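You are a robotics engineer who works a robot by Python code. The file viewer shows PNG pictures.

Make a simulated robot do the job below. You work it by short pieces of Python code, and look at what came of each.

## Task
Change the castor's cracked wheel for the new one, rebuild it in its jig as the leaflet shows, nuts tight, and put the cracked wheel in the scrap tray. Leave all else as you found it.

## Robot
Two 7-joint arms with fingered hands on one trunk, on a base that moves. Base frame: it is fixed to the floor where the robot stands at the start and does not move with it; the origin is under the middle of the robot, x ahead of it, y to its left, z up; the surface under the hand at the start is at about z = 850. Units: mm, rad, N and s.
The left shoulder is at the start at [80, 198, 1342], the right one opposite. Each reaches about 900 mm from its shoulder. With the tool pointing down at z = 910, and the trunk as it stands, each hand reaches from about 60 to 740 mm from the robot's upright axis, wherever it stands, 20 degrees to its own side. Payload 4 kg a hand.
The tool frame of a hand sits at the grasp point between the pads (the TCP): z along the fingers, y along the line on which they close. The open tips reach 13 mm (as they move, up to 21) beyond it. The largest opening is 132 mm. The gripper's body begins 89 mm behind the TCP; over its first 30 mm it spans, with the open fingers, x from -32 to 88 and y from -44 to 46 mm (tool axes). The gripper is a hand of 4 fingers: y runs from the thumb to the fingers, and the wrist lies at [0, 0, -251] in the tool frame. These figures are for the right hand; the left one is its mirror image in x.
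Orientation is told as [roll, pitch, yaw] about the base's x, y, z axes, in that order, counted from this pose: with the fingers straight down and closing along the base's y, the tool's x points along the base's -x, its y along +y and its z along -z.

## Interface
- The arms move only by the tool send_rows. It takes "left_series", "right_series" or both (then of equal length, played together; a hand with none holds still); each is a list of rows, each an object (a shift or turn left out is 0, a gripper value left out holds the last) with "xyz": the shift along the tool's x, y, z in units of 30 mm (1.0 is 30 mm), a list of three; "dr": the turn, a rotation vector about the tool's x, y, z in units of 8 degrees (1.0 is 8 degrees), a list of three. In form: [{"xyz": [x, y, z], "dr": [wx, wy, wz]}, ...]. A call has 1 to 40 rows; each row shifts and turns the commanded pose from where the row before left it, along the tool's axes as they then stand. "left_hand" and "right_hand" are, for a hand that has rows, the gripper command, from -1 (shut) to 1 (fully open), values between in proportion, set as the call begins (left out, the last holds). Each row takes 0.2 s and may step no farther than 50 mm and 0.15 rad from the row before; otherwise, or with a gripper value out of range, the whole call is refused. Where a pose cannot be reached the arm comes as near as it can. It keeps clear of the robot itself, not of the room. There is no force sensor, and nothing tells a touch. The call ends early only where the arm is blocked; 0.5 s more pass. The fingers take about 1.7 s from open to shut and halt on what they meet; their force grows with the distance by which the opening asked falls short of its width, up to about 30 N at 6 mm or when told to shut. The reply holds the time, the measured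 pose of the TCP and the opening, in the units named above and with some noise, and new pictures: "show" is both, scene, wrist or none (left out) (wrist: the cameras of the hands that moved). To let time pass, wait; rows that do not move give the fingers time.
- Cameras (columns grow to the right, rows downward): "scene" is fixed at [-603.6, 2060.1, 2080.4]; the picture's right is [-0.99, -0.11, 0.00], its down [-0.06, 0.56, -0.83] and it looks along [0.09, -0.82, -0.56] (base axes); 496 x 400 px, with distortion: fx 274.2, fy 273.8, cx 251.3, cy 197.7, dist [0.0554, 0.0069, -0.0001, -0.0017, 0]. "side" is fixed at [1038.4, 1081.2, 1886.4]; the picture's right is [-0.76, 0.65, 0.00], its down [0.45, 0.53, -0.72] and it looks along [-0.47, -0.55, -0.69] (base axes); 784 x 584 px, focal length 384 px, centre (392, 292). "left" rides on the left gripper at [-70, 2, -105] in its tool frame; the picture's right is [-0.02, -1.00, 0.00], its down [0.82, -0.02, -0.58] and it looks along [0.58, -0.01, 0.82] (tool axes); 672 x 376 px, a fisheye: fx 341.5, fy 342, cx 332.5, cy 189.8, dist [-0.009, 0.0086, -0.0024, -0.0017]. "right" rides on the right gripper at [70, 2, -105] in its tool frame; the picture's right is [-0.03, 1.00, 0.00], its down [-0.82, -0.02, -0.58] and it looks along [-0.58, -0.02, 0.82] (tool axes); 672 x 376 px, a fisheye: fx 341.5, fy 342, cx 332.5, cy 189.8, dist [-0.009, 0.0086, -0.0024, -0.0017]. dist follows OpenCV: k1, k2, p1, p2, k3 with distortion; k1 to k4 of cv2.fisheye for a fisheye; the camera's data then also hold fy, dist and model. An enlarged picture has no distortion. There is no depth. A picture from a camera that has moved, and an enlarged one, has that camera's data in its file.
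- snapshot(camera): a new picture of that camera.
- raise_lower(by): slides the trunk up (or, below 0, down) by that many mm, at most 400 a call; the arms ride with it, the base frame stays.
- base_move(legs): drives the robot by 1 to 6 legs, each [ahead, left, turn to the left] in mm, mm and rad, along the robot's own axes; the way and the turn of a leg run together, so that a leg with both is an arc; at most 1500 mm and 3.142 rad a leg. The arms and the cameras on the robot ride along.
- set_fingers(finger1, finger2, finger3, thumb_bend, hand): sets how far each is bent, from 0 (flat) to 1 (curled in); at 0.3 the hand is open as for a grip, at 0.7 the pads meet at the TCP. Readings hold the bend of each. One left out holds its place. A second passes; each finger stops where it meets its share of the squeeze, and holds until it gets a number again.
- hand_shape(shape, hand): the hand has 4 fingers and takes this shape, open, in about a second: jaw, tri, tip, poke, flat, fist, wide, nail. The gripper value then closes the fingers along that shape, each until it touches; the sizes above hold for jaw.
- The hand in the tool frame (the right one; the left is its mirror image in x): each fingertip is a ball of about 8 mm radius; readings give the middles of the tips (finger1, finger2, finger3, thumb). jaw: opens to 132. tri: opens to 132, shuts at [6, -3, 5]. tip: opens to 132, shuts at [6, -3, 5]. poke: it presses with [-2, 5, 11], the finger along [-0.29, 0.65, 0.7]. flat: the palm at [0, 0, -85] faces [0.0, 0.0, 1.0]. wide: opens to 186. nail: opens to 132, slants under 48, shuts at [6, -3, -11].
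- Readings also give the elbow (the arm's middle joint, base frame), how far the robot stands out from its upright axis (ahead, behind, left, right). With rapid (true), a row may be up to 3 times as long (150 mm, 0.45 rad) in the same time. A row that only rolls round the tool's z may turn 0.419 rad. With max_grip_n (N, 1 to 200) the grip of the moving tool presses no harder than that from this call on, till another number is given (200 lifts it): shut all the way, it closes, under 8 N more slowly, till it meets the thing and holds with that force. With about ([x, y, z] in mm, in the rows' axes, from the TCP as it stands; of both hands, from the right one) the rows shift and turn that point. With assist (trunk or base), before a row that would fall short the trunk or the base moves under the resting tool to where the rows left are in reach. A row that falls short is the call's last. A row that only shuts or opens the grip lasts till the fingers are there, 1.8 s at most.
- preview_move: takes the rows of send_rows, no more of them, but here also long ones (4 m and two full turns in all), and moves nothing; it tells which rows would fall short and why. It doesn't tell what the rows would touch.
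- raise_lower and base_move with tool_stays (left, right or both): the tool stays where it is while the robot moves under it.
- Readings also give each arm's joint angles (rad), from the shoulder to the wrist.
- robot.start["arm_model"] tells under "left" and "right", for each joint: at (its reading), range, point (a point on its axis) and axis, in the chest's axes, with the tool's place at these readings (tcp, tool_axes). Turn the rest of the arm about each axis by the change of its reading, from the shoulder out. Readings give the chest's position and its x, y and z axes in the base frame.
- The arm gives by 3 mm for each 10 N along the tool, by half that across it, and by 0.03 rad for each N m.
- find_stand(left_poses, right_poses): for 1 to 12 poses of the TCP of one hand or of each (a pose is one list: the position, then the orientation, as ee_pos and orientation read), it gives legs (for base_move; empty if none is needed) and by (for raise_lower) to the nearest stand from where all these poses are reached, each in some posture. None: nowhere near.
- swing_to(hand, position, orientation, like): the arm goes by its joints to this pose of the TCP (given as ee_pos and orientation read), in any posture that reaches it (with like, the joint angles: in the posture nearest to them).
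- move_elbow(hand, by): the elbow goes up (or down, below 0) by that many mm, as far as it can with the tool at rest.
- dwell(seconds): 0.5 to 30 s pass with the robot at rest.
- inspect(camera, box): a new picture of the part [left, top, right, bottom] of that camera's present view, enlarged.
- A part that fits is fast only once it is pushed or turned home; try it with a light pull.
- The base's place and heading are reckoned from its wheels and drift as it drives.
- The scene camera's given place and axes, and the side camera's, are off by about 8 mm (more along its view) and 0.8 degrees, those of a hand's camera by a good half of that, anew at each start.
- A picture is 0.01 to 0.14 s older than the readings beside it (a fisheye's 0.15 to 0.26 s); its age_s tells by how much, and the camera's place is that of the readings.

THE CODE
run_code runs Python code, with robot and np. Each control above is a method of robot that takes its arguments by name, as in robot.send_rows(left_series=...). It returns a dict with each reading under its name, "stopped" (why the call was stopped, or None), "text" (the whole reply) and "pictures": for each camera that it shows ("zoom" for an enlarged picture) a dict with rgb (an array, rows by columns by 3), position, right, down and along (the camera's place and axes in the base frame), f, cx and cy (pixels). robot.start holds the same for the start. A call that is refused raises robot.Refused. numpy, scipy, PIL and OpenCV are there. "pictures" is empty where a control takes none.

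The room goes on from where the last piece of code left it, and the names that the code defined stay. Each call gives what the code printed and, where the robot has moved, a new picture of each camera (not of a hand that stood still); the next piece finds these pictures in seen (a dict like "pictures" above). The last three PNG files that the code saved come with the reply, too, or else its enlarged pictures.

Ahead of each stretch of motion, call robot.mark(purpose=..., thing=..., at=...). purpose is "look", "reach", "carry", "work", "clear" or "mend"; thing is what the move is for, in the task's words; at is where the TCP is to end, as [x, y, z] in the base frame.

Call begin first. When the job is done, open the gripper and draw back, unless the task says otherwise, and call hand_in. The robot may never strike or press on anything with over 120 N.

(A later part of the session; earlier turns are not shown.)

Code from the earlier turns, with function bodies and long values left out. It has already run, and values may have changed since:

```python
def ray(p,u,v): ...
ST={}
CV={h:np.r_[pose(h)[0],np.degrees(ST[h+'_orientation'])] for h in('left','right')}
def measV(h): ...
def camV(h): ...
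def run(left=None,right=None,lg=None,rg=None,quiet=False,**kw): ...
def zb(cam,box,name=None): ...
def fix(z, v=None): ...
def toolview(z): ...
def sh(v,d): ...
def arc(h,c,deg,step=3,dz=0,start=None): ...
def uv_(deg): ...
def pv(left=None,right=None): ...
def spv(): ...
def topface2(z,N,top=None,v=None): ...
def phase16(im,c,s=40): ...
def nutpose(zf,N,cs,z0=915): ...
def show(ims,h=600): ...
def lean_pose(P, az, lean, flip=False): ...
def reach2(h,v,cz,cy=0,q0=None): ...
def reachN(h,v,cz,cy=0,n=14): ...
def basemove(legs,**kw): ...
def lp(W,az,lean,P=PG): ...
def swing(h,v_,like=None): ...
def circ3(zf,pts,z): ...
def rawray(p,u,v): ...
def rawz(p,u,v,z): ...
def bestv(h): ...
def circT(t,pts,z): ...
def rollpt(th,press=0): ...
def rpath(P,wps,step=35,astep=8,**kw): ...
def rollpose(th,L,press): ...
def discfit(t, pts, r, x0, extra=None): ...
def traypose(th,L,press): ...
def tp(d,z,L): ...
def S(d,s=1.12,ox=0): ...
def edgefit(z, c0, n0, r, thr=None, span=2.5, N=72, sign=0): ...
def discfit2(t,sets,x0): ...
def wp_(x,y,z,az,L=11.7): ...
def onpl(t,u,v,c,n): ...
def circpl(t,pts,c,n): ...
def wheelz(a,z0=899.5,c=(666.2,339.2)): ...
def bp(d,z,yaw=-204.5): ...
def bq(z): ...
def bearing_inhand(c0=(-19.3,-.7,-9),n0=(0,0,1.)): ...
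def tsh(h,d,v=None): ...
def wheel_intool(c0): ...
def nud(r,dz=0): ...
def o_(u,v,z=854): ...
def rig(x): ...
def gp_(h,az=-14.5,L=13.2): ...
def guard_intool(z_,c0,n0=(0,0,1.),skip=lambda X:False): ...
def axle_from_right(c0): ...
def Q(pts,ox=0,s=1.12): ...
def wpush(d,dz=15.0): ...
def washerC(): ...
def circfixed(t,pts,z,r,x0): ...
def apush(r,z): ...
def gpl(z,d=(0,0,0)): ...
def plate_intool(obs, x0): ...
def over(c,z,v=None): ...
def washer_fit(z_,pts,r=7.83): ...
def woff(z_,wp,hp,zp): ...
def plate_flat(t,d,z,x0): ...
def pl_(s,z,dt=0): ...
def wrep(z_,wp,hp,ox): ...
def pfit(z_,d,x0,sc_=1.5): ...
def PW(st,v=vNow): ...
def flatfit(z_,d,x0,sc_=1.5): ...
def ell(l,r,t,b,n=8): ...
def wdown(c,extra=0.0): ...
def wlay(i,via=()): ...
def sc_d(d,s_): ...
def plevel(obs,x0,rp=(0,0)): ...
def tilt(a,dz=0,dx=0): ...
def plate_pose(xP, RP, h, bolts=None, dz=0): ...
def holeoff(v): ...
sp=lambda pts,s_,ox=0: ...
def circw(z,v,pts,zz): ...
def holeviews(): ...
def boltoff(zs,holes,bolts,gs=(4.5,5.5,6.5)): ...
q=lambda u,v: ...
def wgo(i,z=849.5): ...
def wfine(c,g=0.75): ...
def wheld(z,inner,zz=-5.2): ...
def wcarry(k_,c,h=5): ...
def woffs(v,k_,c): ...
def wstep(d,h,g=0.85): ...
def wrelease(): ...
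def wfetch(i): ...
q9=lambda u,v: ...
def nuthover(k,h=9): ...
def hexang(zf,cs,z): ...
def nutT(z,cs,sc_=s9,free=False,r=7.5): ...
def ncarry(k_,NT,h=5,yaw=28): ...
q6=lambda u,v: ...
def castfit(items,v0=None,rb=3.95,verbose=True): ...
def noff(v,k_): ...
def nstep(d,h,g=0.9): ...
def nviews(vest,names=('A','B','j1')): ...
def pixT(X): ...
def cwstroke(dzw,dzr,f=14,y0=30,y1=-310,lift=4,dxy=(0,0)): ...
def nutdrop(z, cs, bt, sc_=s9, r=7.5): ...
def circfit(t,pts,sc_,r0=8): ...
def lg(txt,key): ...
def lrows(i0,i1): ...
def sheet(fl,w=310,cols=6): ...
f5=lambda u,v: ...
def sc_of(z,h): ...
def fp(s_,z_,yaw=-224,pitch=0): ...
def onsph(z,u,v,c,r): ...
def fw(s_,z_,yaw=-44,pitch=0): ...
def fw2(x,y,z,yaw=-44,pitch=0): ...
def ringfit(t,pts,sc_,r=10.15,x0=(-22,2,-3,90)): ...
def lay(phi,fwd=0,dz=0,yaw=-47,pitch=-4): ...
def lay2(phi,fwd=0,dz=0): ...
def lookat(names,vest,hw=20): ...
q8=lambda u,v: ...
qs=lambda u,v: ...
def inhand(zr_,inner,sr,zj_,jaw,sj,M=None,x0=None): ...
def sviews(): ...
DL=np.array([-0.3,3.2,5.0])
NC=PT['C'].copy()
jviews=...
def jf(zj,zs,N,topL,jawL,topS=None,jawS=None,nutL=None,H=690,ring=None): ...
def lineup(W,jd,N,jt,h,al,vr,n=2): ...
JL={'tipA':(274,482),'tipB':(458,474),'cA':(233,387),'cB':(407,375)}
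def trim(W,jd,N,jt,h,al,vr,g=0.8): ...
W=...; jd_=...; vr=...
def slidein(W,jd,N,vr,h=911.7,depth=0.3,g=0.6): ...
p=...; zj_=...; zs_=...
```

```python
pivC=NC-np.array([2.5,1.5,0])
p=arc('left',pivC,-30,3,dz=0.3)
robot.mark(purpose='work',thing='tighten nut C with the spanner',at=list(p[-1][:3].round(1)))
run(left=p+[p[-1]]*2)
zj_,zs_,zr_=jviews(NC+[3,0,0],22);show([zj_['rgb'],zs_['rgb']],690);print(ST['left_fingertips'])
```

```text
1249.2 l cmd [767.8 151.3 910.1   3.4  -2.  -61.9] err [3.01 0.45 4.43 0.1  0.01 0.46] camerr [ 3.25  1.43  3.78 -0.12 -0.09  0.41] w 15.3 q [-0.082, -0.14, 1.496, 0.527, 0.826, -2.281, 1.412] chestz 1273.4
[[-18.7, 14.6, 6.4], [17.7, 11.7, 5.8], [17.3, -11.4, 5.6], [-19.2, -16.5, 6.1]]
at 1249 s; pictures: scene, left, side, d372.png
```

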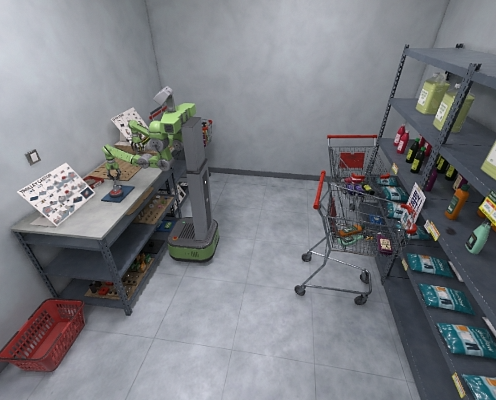

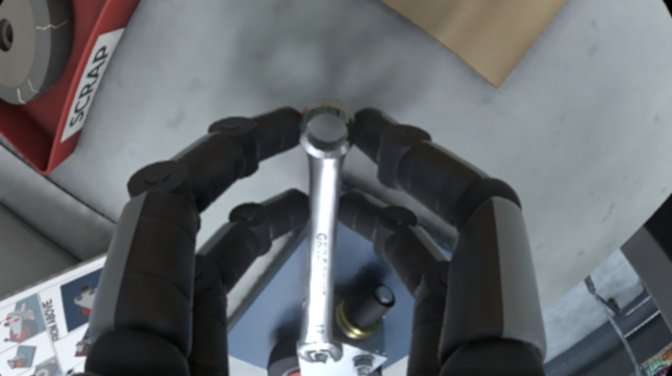

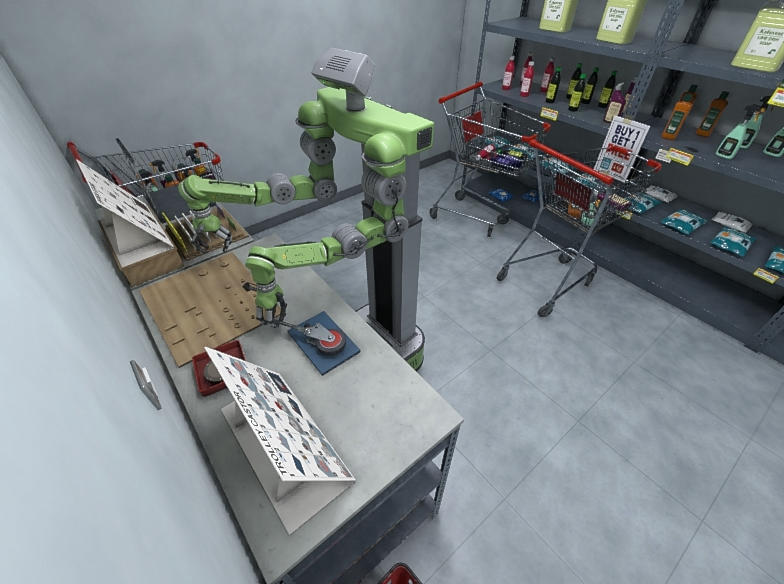

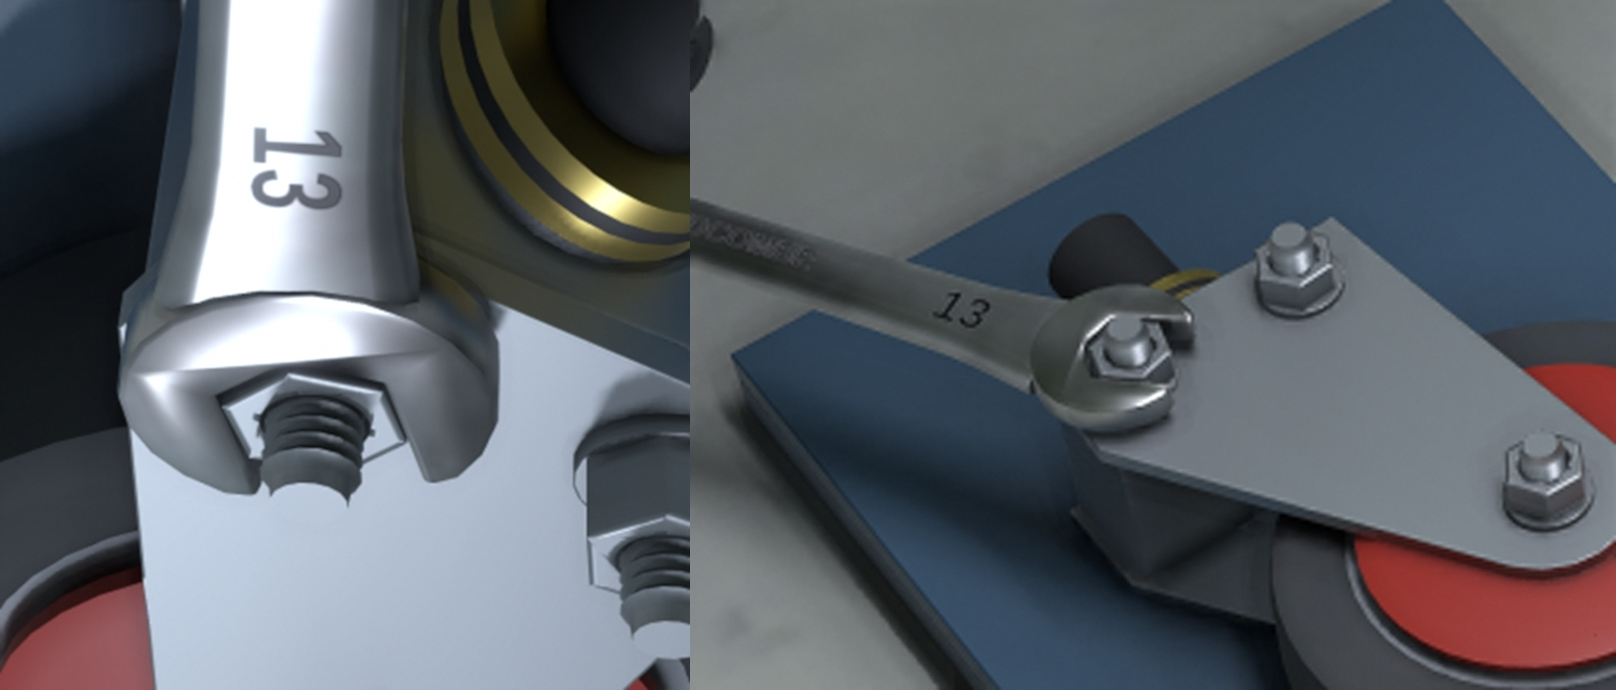

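```python
def nang(zj,N,topL,nutL,H=690):
    sl=H/zj['rgb'].shape[0];ql=lambda u,v:(u/sl,v/sl)
    v=np.r_[CV['left'][:3]+DL,(measV('left')[3:]+camV('left')[3:])/2]
    b=fix(zj,v);d=ray(b,*ql(*topL));o=N-b['position'];v[:3]+=o-d*(o@d)
    r=nutpose(fix(zj,v),N,[ql(*c) for c in nutL]);print('nut z, angle, res',*r);return r
nang(zj_,NC,(308,501),[(289,376),(379,391),(406,440),(221,406),(251,458)])
def turnstep(piv,deg,N,step=3,dz=0):
    global zj_,zs_,zr_
    p=arc('left',piv,deg,step,dz=dz);run(left=p+[p[-1]]*2)
    zj_,zs_,zr_=jviews(N+[3,0,0],22);show([zj_['rgb'],zs_['rgb']],690);show([zr_['rgb']],400);print(ST['left_fingertips'])
turnstep(pivC,-15,NC)
```

```text
nut z, angle, res 914.56 16.4 4.0
1250.7 l cmd [735.5 138.8 910.1   3.4  -2.  -76.9] err [ 2.89  1.43  3.63 -0.07 -0.11  0.51] camerr [ 3.41  1.95  4.96 -0.2  -0.11  0.48] w 15.3 q [-0.106, -0.305, 1.581, 0.634, 0.876, -2.332, 1.215] chestz 1273.4
[[-18.4, 15.3, 6.0], [17.7, 11.7, 5.8], [17.3, -11.4, 5.6], [-19.2, -16.5, 6.1]]
at 1251 s; pictures: scene, left, side, d373.png, d374.png
```

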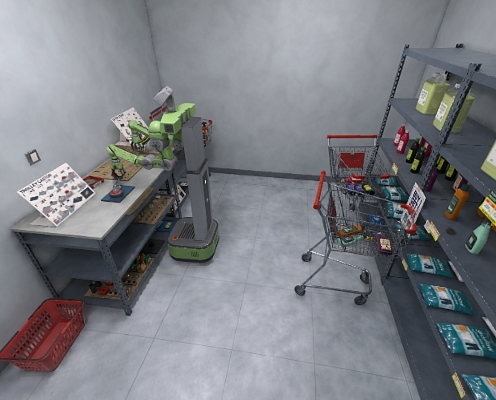

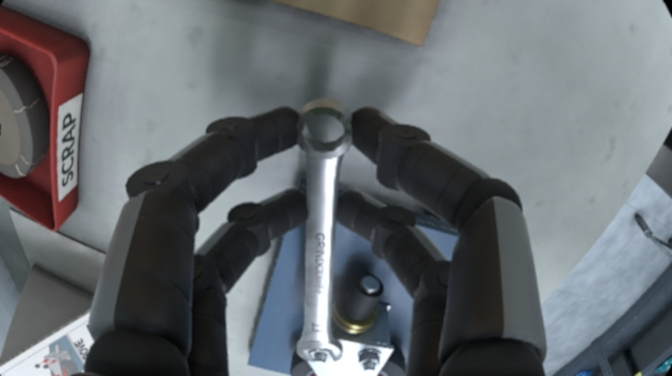

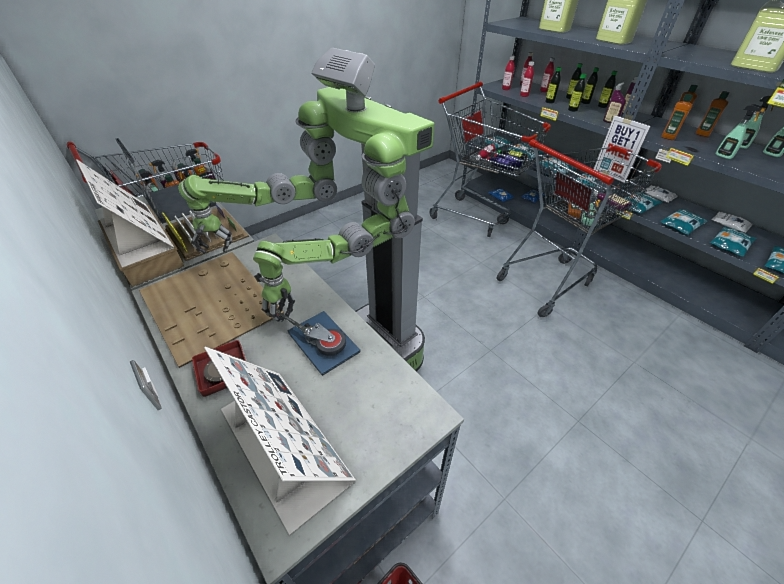

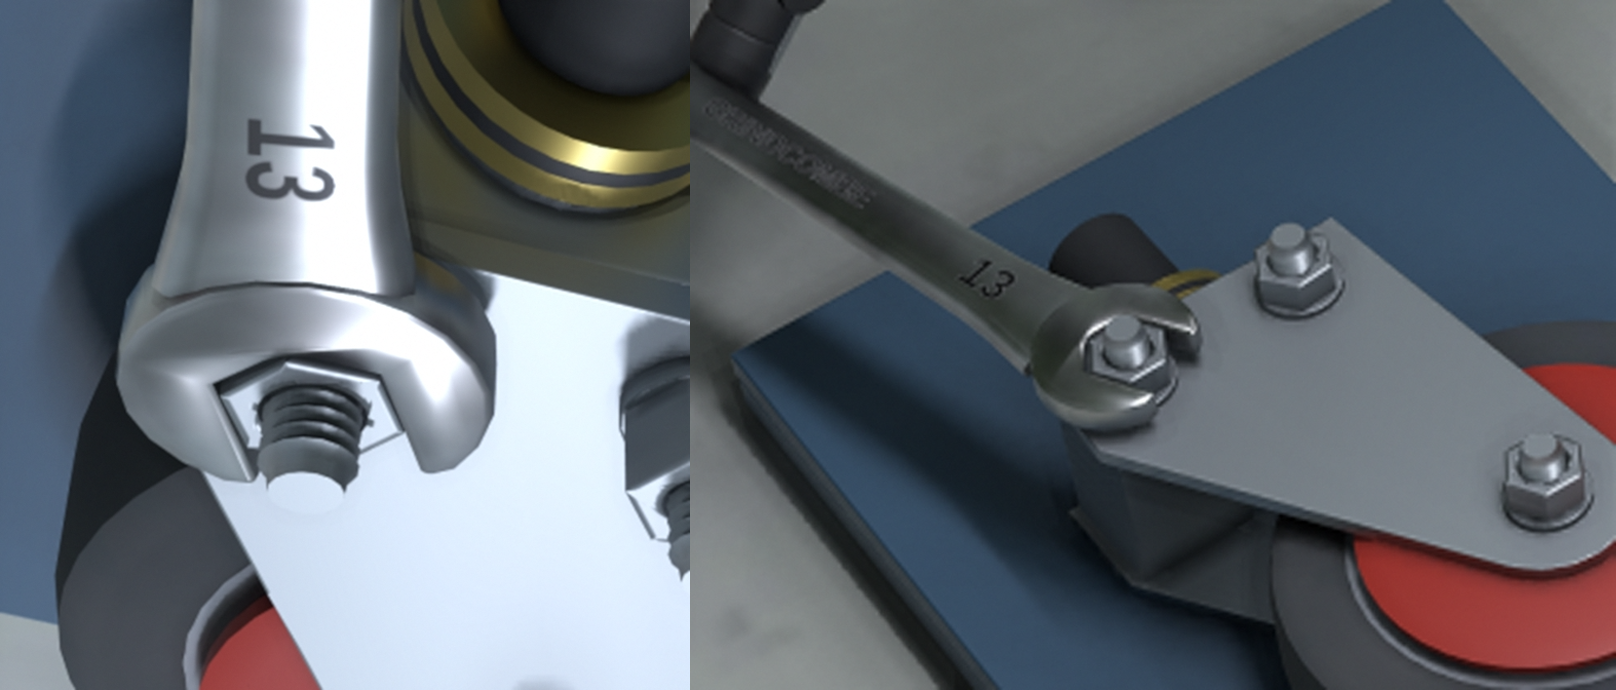

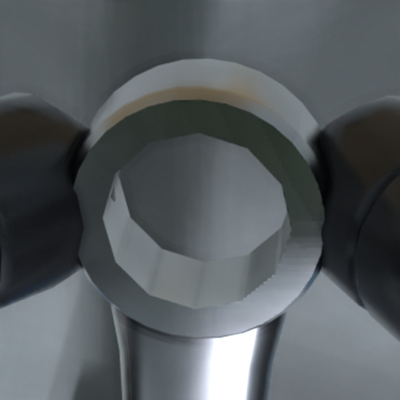

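```python
nang(zj_,NC,(306,491),[(287,365),(377,380),(403,432),(221,395),(249,448)])
turnstep(pivC,-7,NC,2.4)
```

```text
nut z, angle, res 914.51 0.9 3.3
1251.8 l cmd [719.6 135.9 910.1   3.4  -2.  -83.9] err [ 2.63  1.39  3.83 -0.13 -0.11  0.52] camerr [ 3.8   0.2   2.09 -0.08 -0.26  0.58] w 15.3 q [-0.113, -0.391, 1.614, 0.696, 0.899, -2.349, 1.117] chestz 1273.5
[[-18.4, 15.3, 6.0], [17.7, 11.7, 5.8], [17.3, -11.4, 5.6], [-19.2, -16.5, 6.1]]
at 1252 s; pictures: scene, left, side, d375.png, d376.png
```

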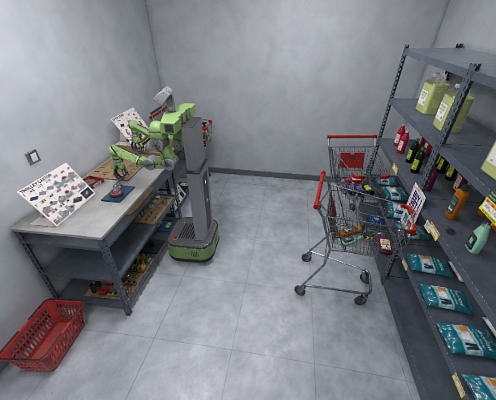

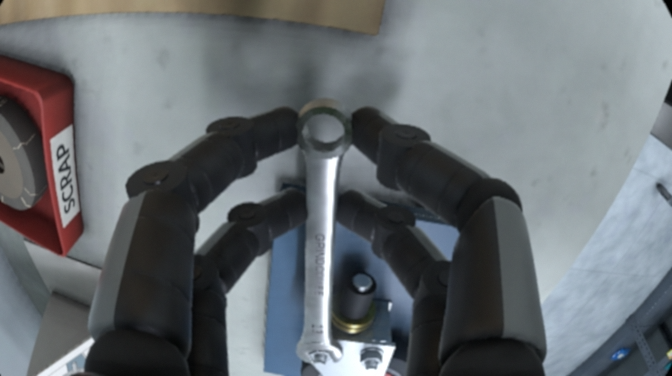

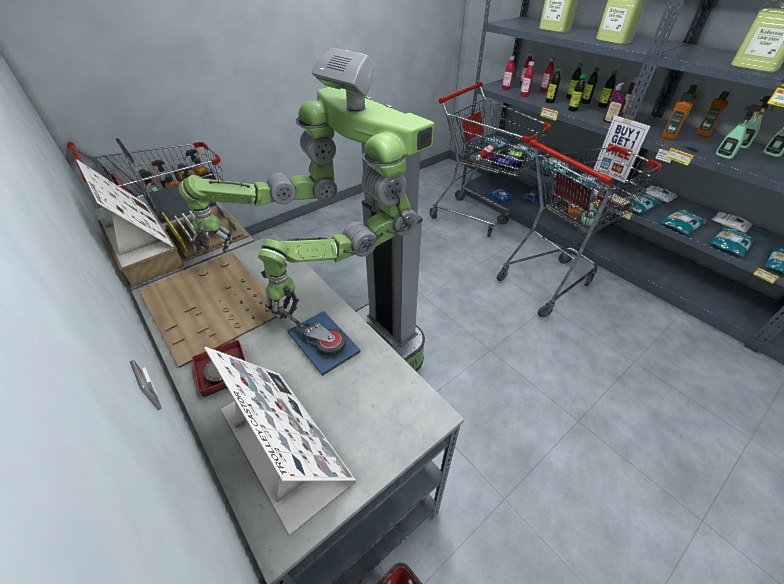

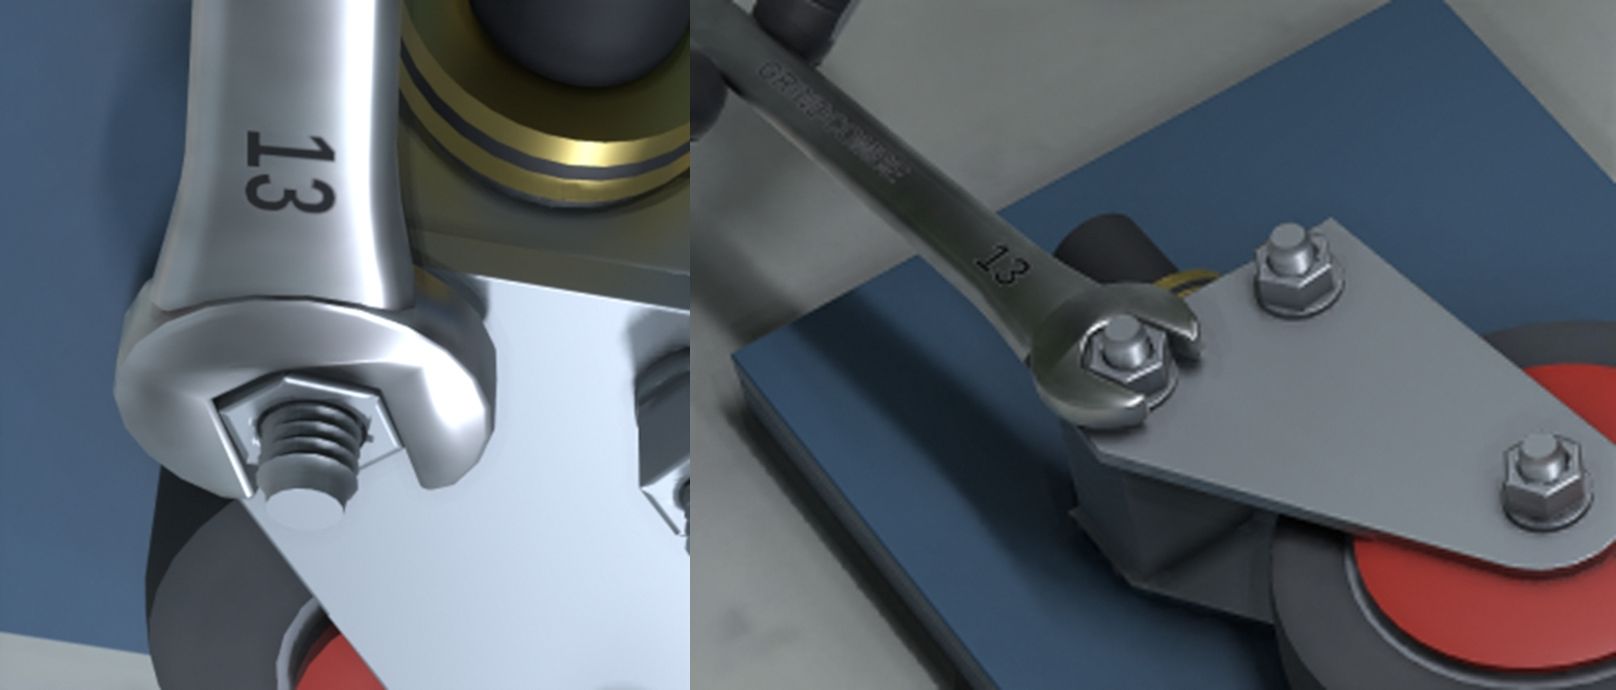

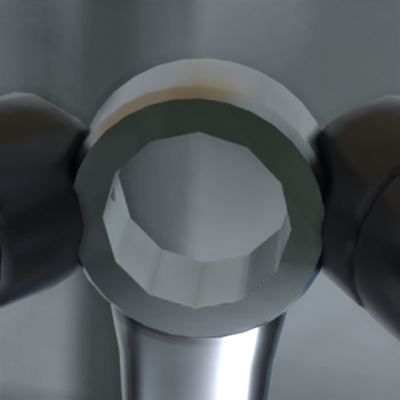

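```python
nang(zj_,NC,(305,508),[(285,378),(376,394),(402,446),(219,409),(247,463)])
pv(left=arc('left',pivC,-62,4))
turnstep(pivC,-14,NC,2.8,dz=-0.4)
```

```text
nut z, angle, res 914.31 54.2 3.4
every row is in reach
1253.5 l cmd [687.2 136.1 909.7   3.4  -2.  -97.9] err [ 1.35  0.49  4.13  0.04 -0.11  0.48] camerr [ 3.13  1.65  5.22  0.04 -0.16  0.47] w 15.3 q [-0.112, -0.565, 1.676, 0.831, 0.949, -2.402, 0.911] chestz 1273.4
[[-18.4, 15.3, 6.0], [17.7, 11.7, 5.8], [17.3, -11.4, 5.6], [-19.2, -16.5, 6.1]]
at 1254 s; pictures: scene, left, side, d377.png, d378.png
```

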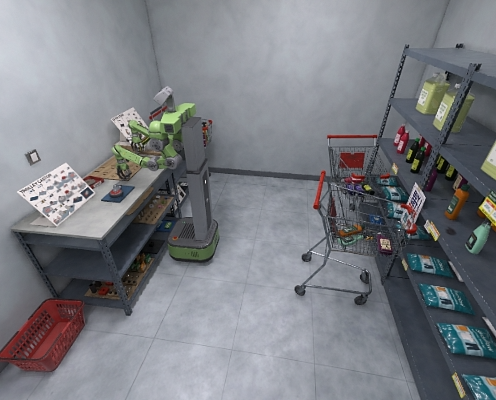

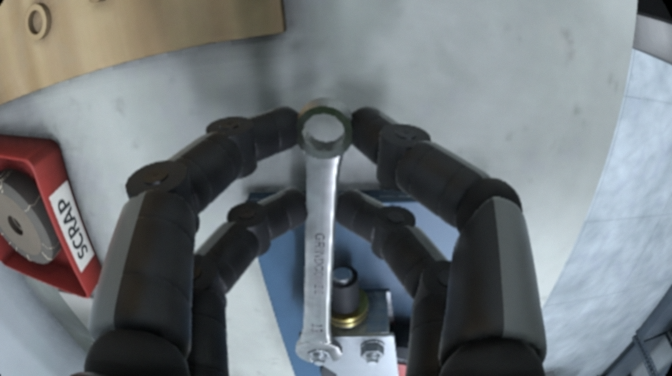

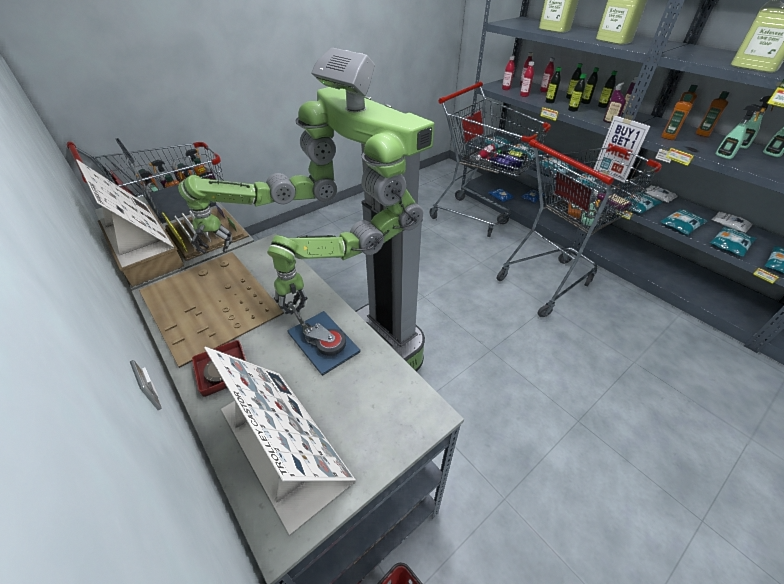

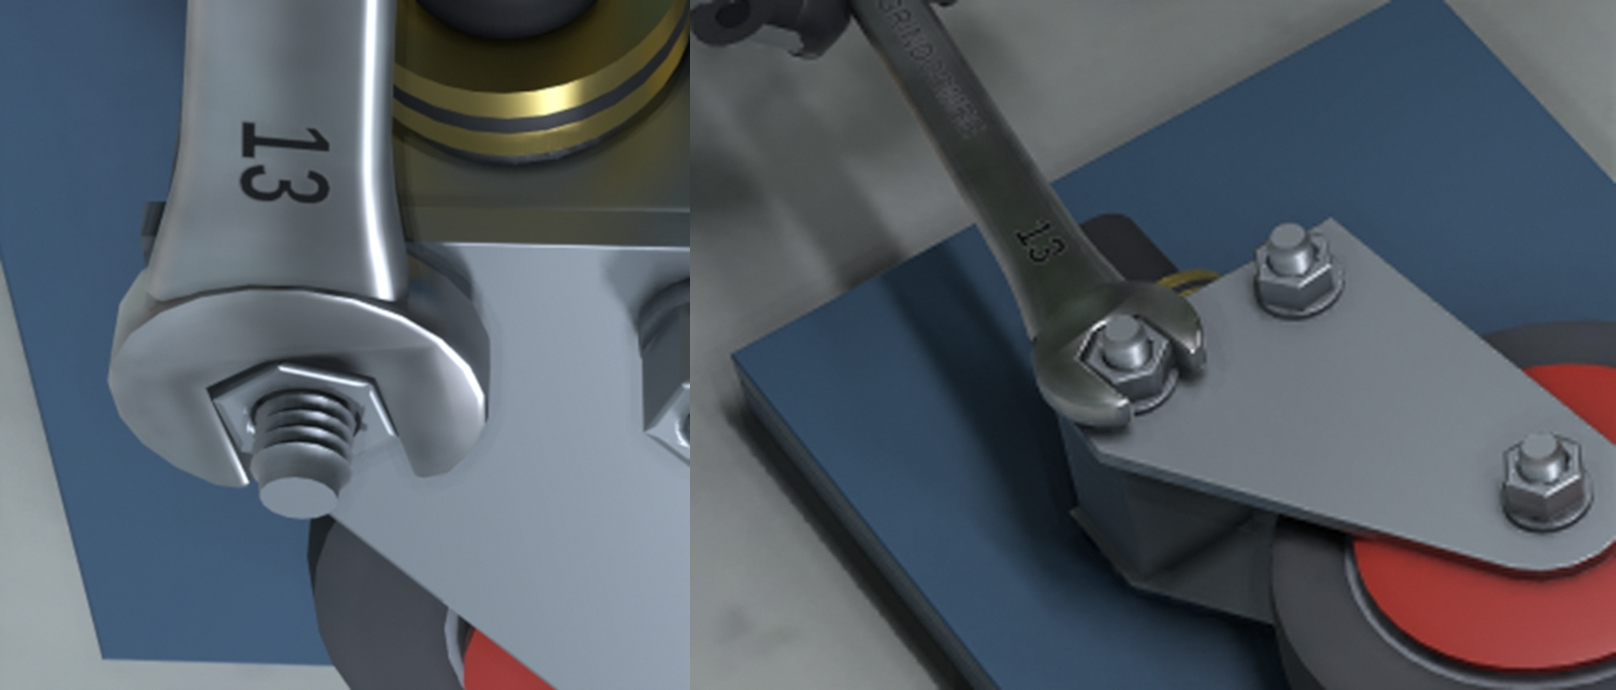

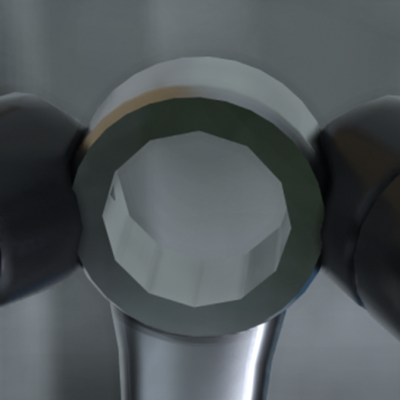

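```python
nang(zj_,NC,(298,497),[(279,367),(369,382),(395,434),(213,397),(241,452)])
turnstep(pivC,-10,NC,2.5,dz=-0.2)
```

```text
nut z, angle, res 914.22 40.2 3.5
1254.8 l cmd [ 664.7  141.1  909.5    3.4   -2.  -107.9] err [ 0.73  2.24  3.83 -0.13 -0.22  0.57] camerr [ 2.48  0.94  3.71 -0.21 -0.41  0.58] w 15.3 q [-0.098, -0.672, 1.681, 0.949, 1.009, -2.459, 0.773] chestz 1274.2
[[-18.4, 15.3, 6.0], [18.2, 13.3, 5.9], [17.3, -11.4, 5.6], [-19.2, -16.5, 6.1]]
at 1255 s; pictures: scene, left, side, d379.png, d380.png
```

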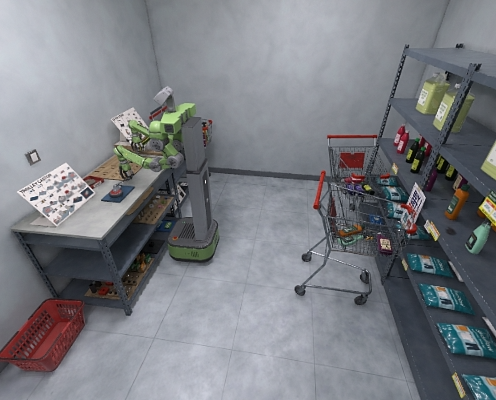

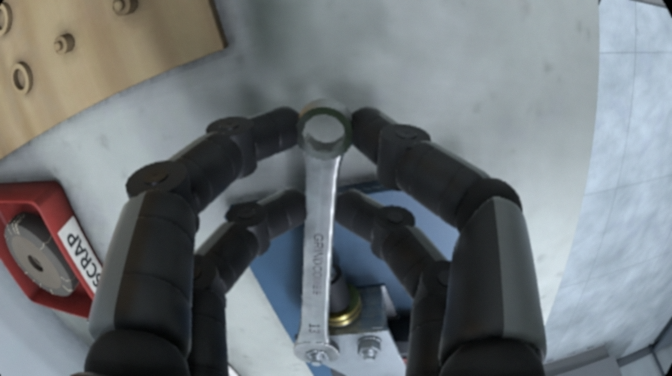

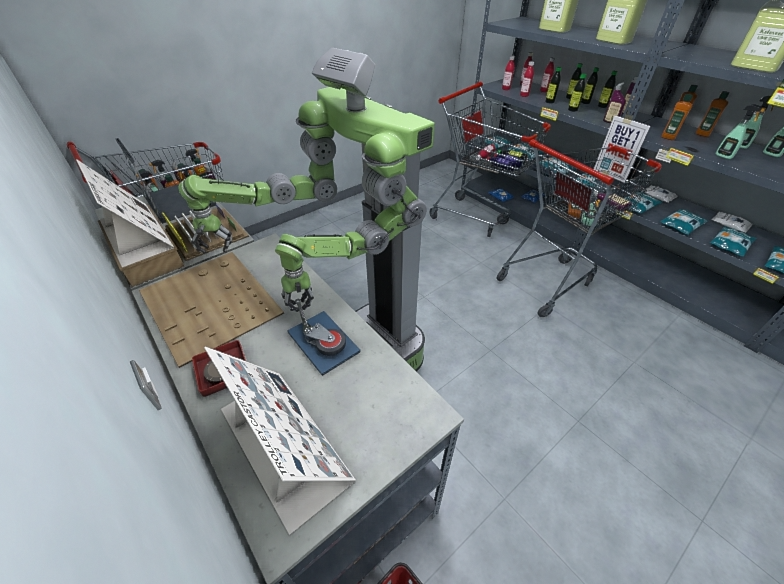

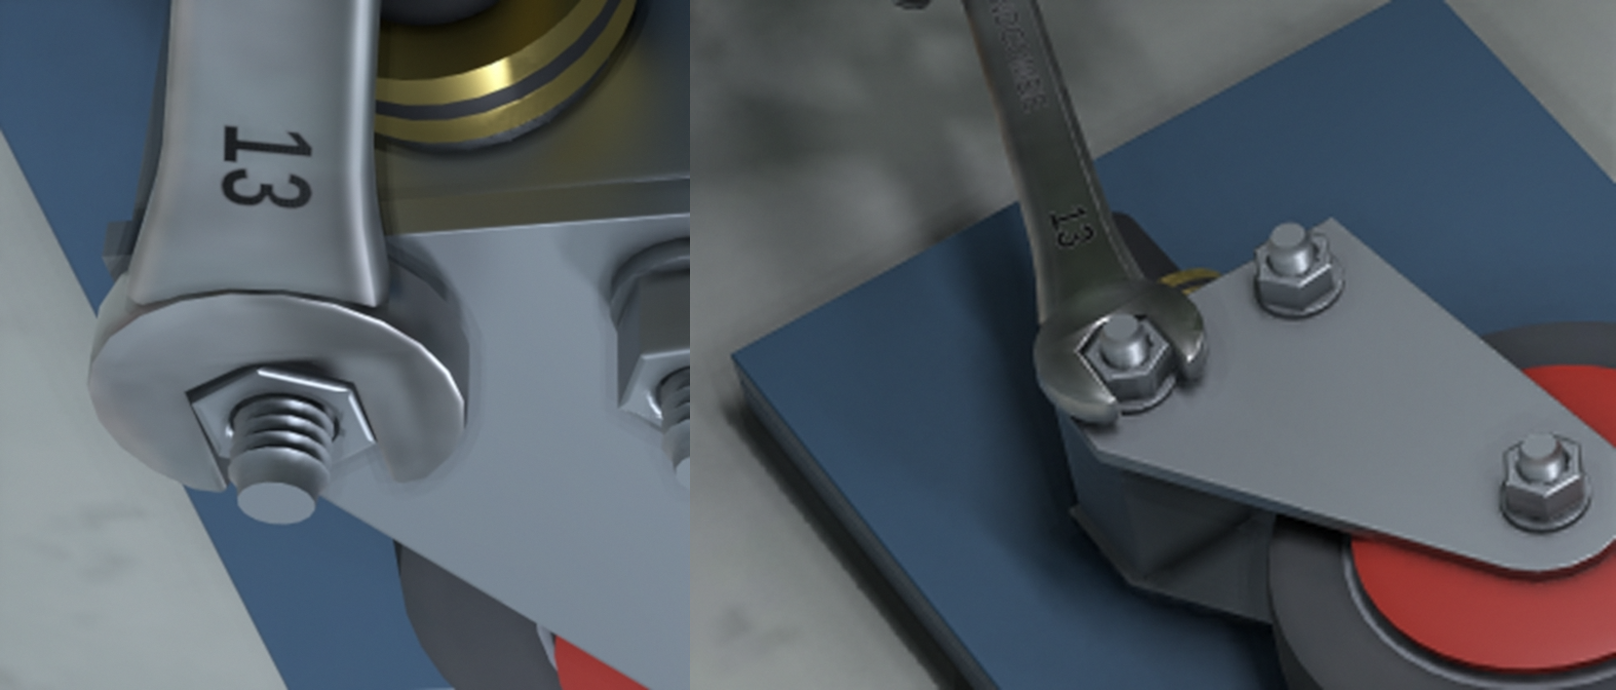

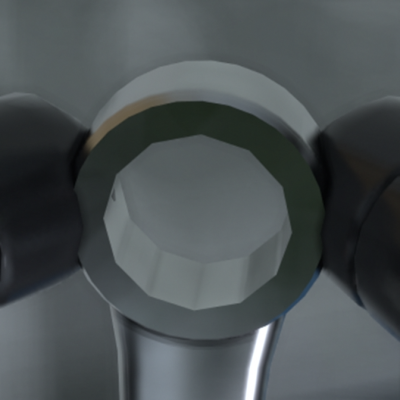

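```python
nang(zj_,NC,(276,502),[(258,372),(348,387),(375,440),(191,401),(219,456)])
turnstep(pivC,-12,NC,2.5,dz=0)
```

```text
nut z, angle, res 914.21 29.6 3.1
1257.1 l cmd [ 639.2  152.   909.5    3.4   -2.  -119.9] err [ 1.99  0.35  4.23 -0.13 -0.05  0.65] camerr [ 2.49  2.86  4.07 -0.16 -0.01  0.53] w 15.3 q [-0.065, -0.784, 1.676, 1.087, 1.065, -2.522, 0.585] chestz 1274.2
[[-18.4, 15.3, 6.0], [18.2, 13.3, 5.9], [17.3, -11.4, 5.6], [-19.2, -16.5, 6.1]]
at 1257 s; pictures: scene, left, side, d381.png, d382.png
```

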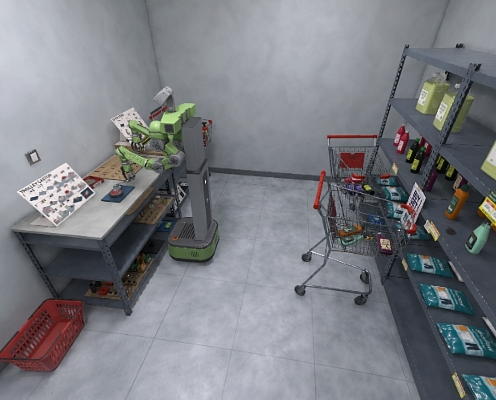

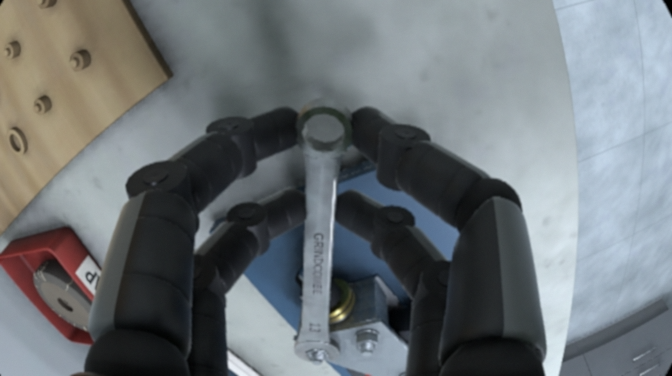

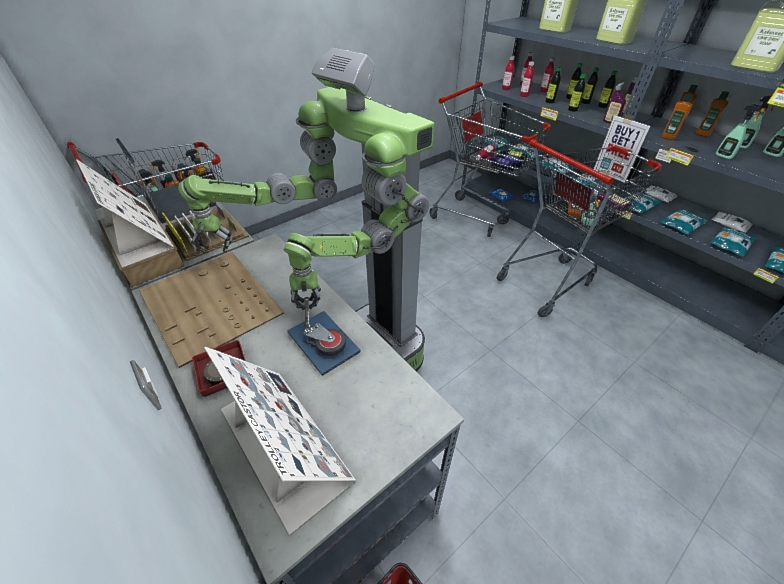

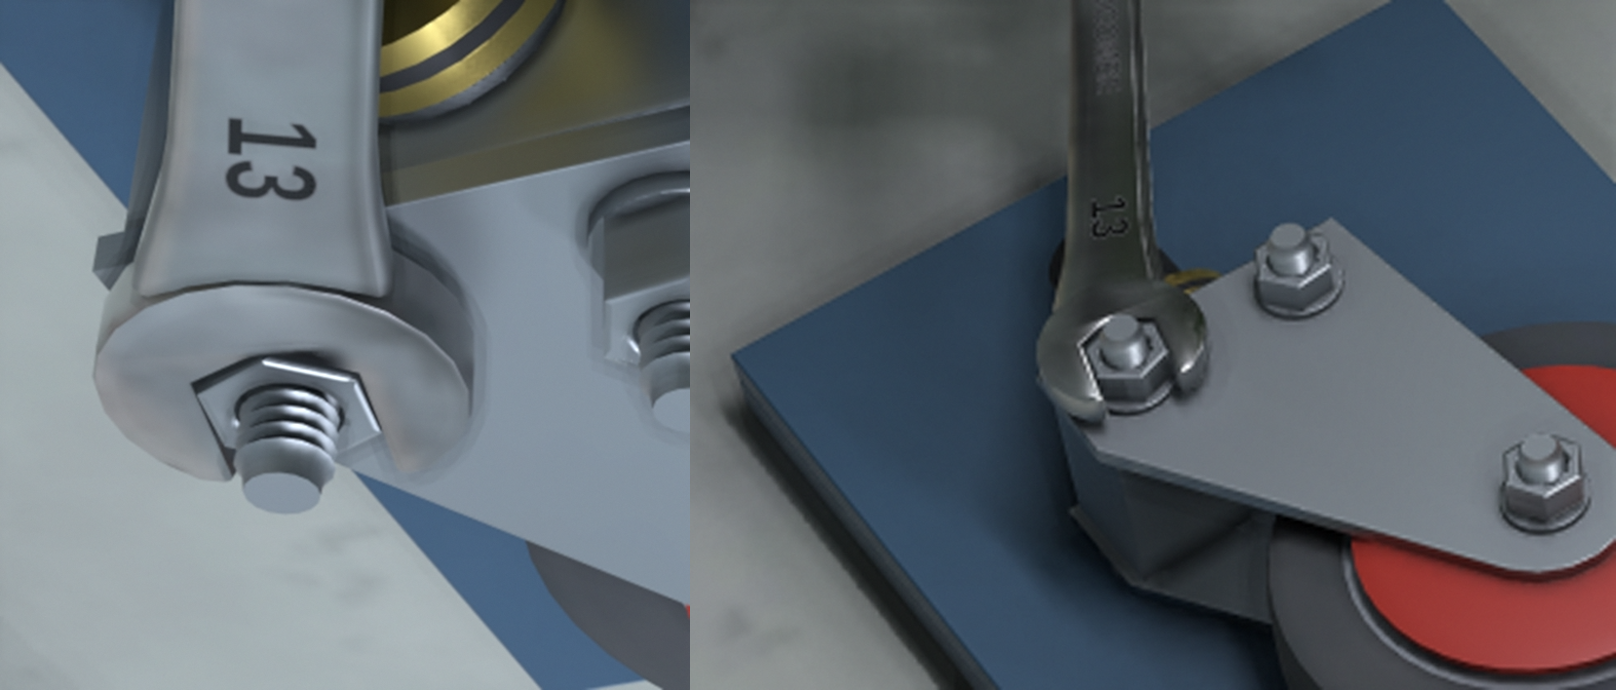

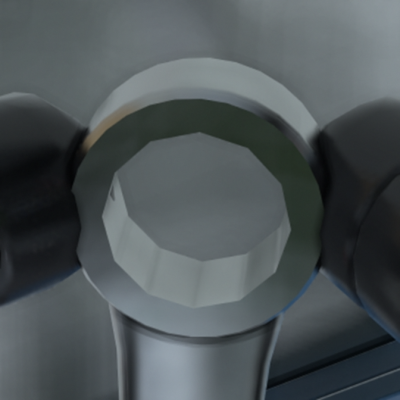

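```python
nang(zj_,NC,(282,492),[(265,361),(355,377),(381,430),(197,391),(225,445)])
def boltzoom(zj,topL,H=690,hw=7):
    sl=H/zj['rgb'].shape[0];t=toolview(zj);X=t['position']+200*ray(t,topL[0]/sl,topL[1]/sl);u,v_=pixT(X)
    return zb('left',[u-hw,v_-hw,u+hw,min(376,v_+hw)])
zb0=boltzoom(zj_,(282,492));v_b0=np.r_[CV['left'][:3]+DL,(measV('left')[3:]+camV('left')[3:])/2]
turnstep(pivC,-11,NC,2.3,dz=0)
zb1=boltzoom(zj_,(282,492));v_b1=np.r_[CV['left'][:3]+DL,(measV('left')[3:]+camV('left')[3:])/2]
show([zb0['rgb'],zb1['rgb']],672)
```

```text
nut z, angle, res 914.13 17.2 2.2
1258.8 l cmd [ 618.4  166.6  909.5    3.4   -2.  -130.9] err [ 3.05  0.22  2.53 -0.07 -0.16  0.65] camerr [ 2.84  0.57  3.4  -0.11 -0.16  0.63] w 15.3 q [-0.023, -0.866, 1.665, 1.189, 1.112, -2.573, 0.394] chestz 1274.2
[[-18.4, 15.3, 6.0], [18.2, 13.3, 5.9], [17.3, -11.4, 5.6], [-19.2, -16.5, 6.1]]
at 1259 s; pictures: scene, left, side, d383.png, d384.png, d385.png
```

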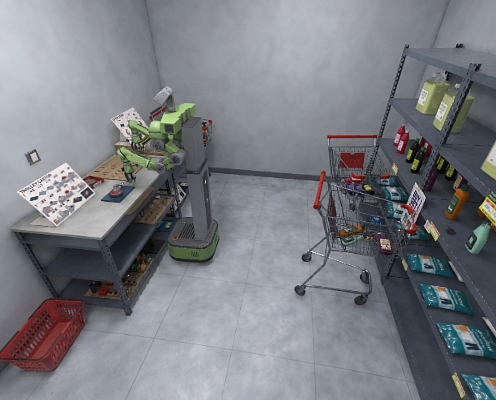

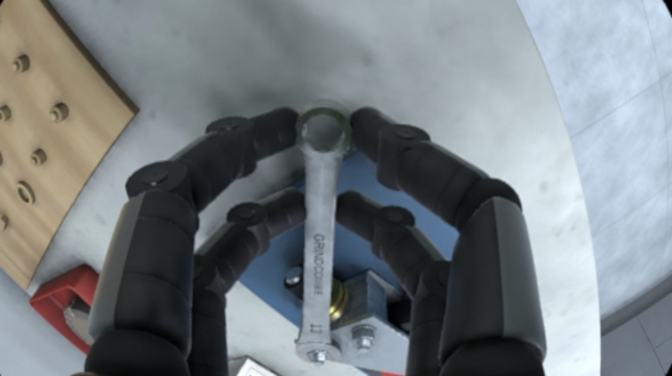

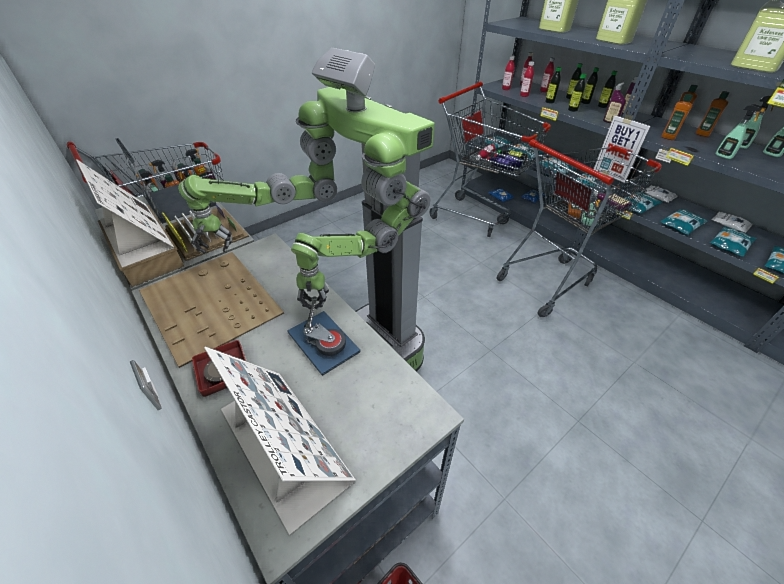

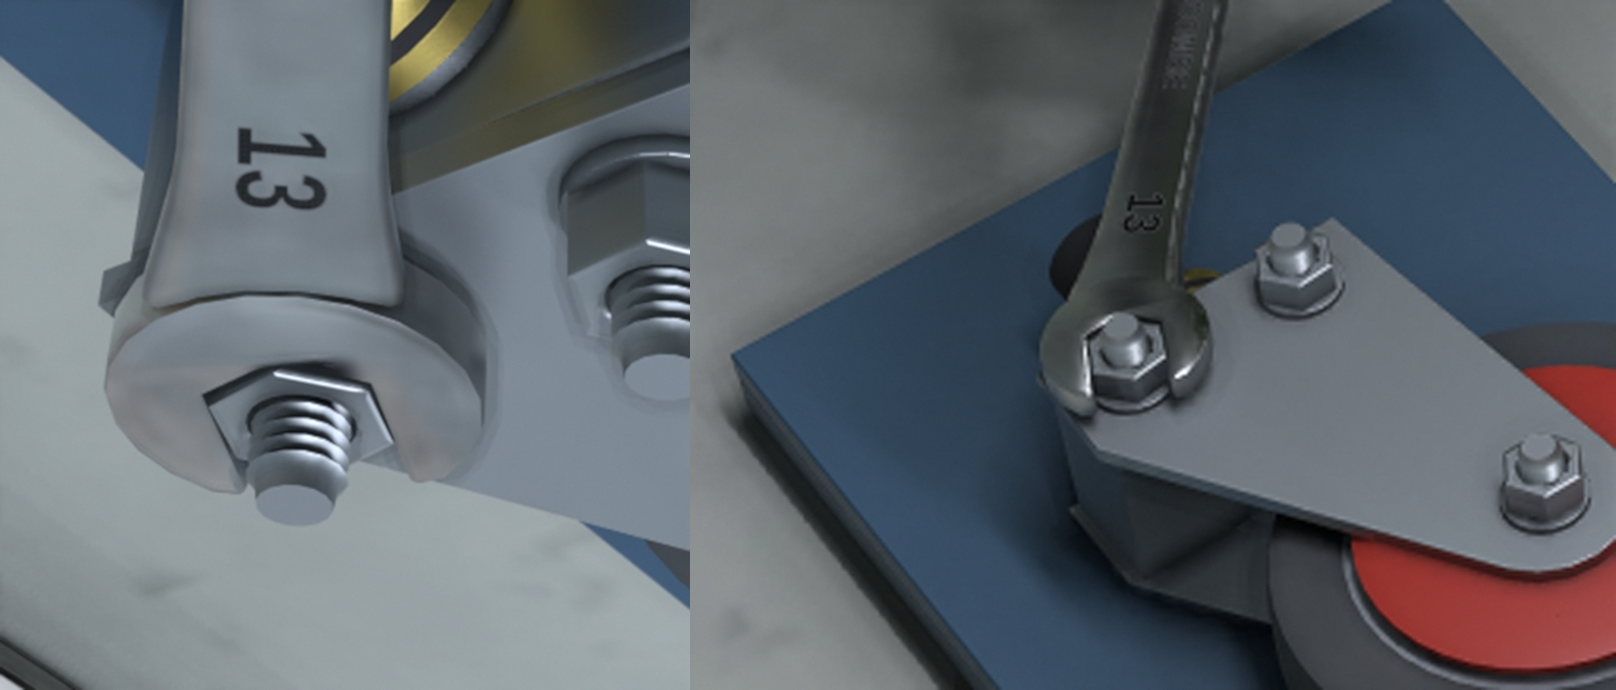

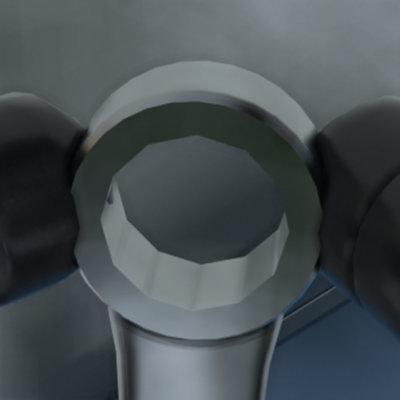

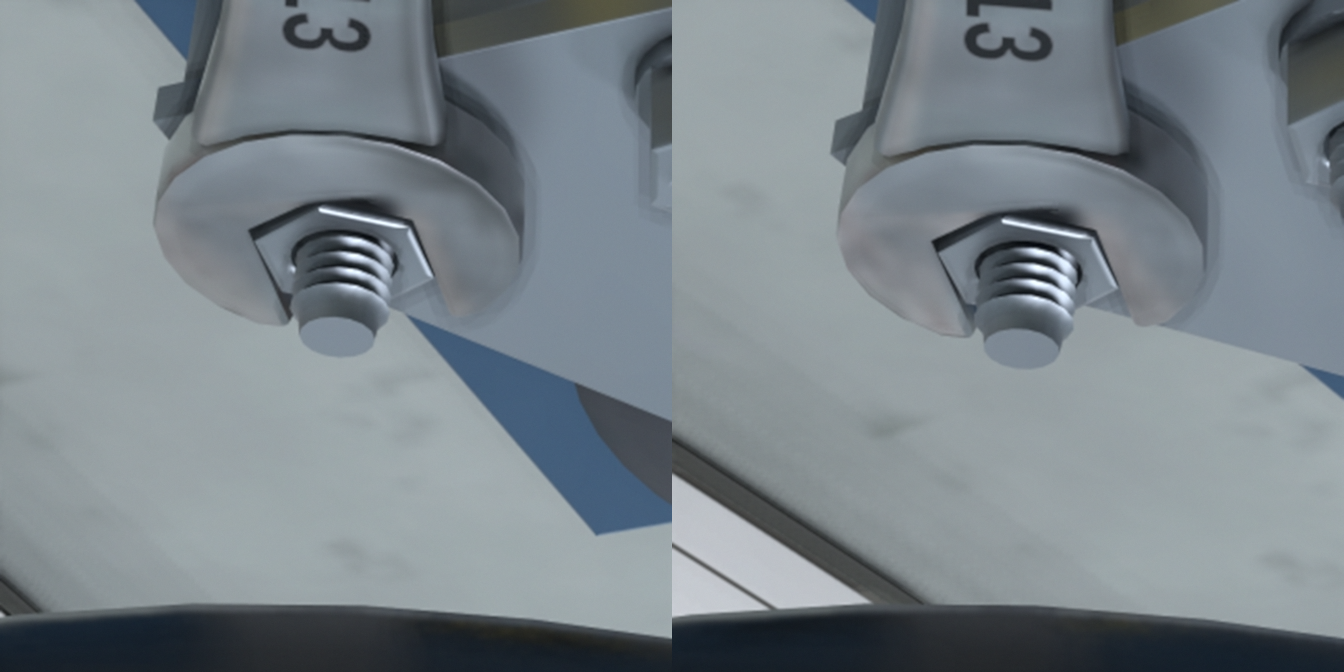

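```python
nang(zj_,NC,(295,505),[(276,372),(366,387),(393,441),(209,402),(238,456)])
ims=[]
for z,v_,top in ((zb0,v_b0,(336,336)),(zb1,v_b1,(349,348))):
    im=topface2(fix(z,v_),NC,top=top);print(phase16(im,(240,240)));ims.append(im)
show(ims,480)
```

```text
nut z, angle, res 913.98 7.1 2.7
(np.float64(0.31), np.float64(19.0), array([241., 235.]))
(np.float64(0.3), np.float64(18.6), array([243., 237.]))
at 1259 s; pictures: d386.png
```

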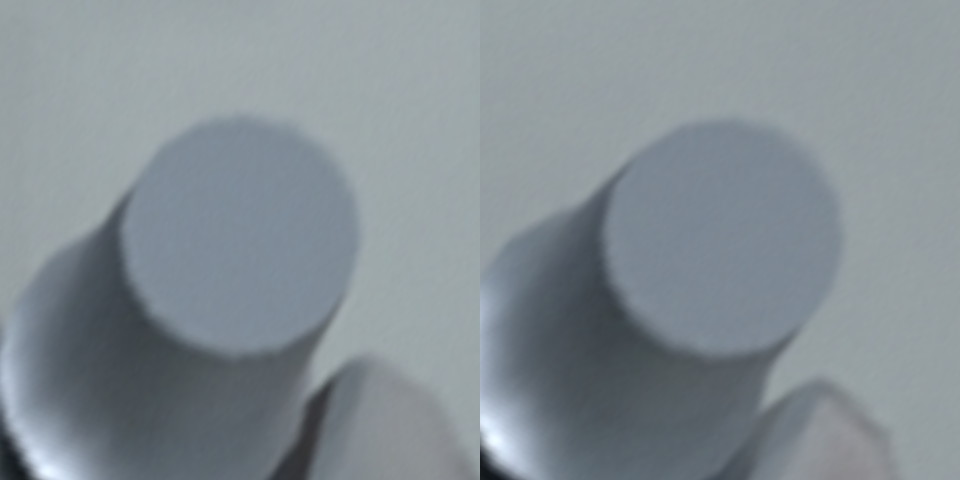

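```python
turnstep(pivC,-12,NC,2.0,dz=-0.2)
```

```text
1260.5 l cmd [ 599.2  186.6  909.3    3.4   -2.  -142.9] err [ 2.48  0.46  3.03 -0.18  0.06  0.79] camerr [ 4.2   1.6   2.2  -0.09 -0.08  0.7 ] w 15.3 q [0.047, -0.911, 1.63, 1.295, 1.211, -2.686, 0.215] chestz 1271.3
[[-18.4, 15.3, 6.0], [18.2, 13.3, 5.9], [17.3, -11.4, 5.6], [-19.2, -16.5, 6.1]]
at 1261 s; pictures: scene, left, side, d387.png, d388.png
```

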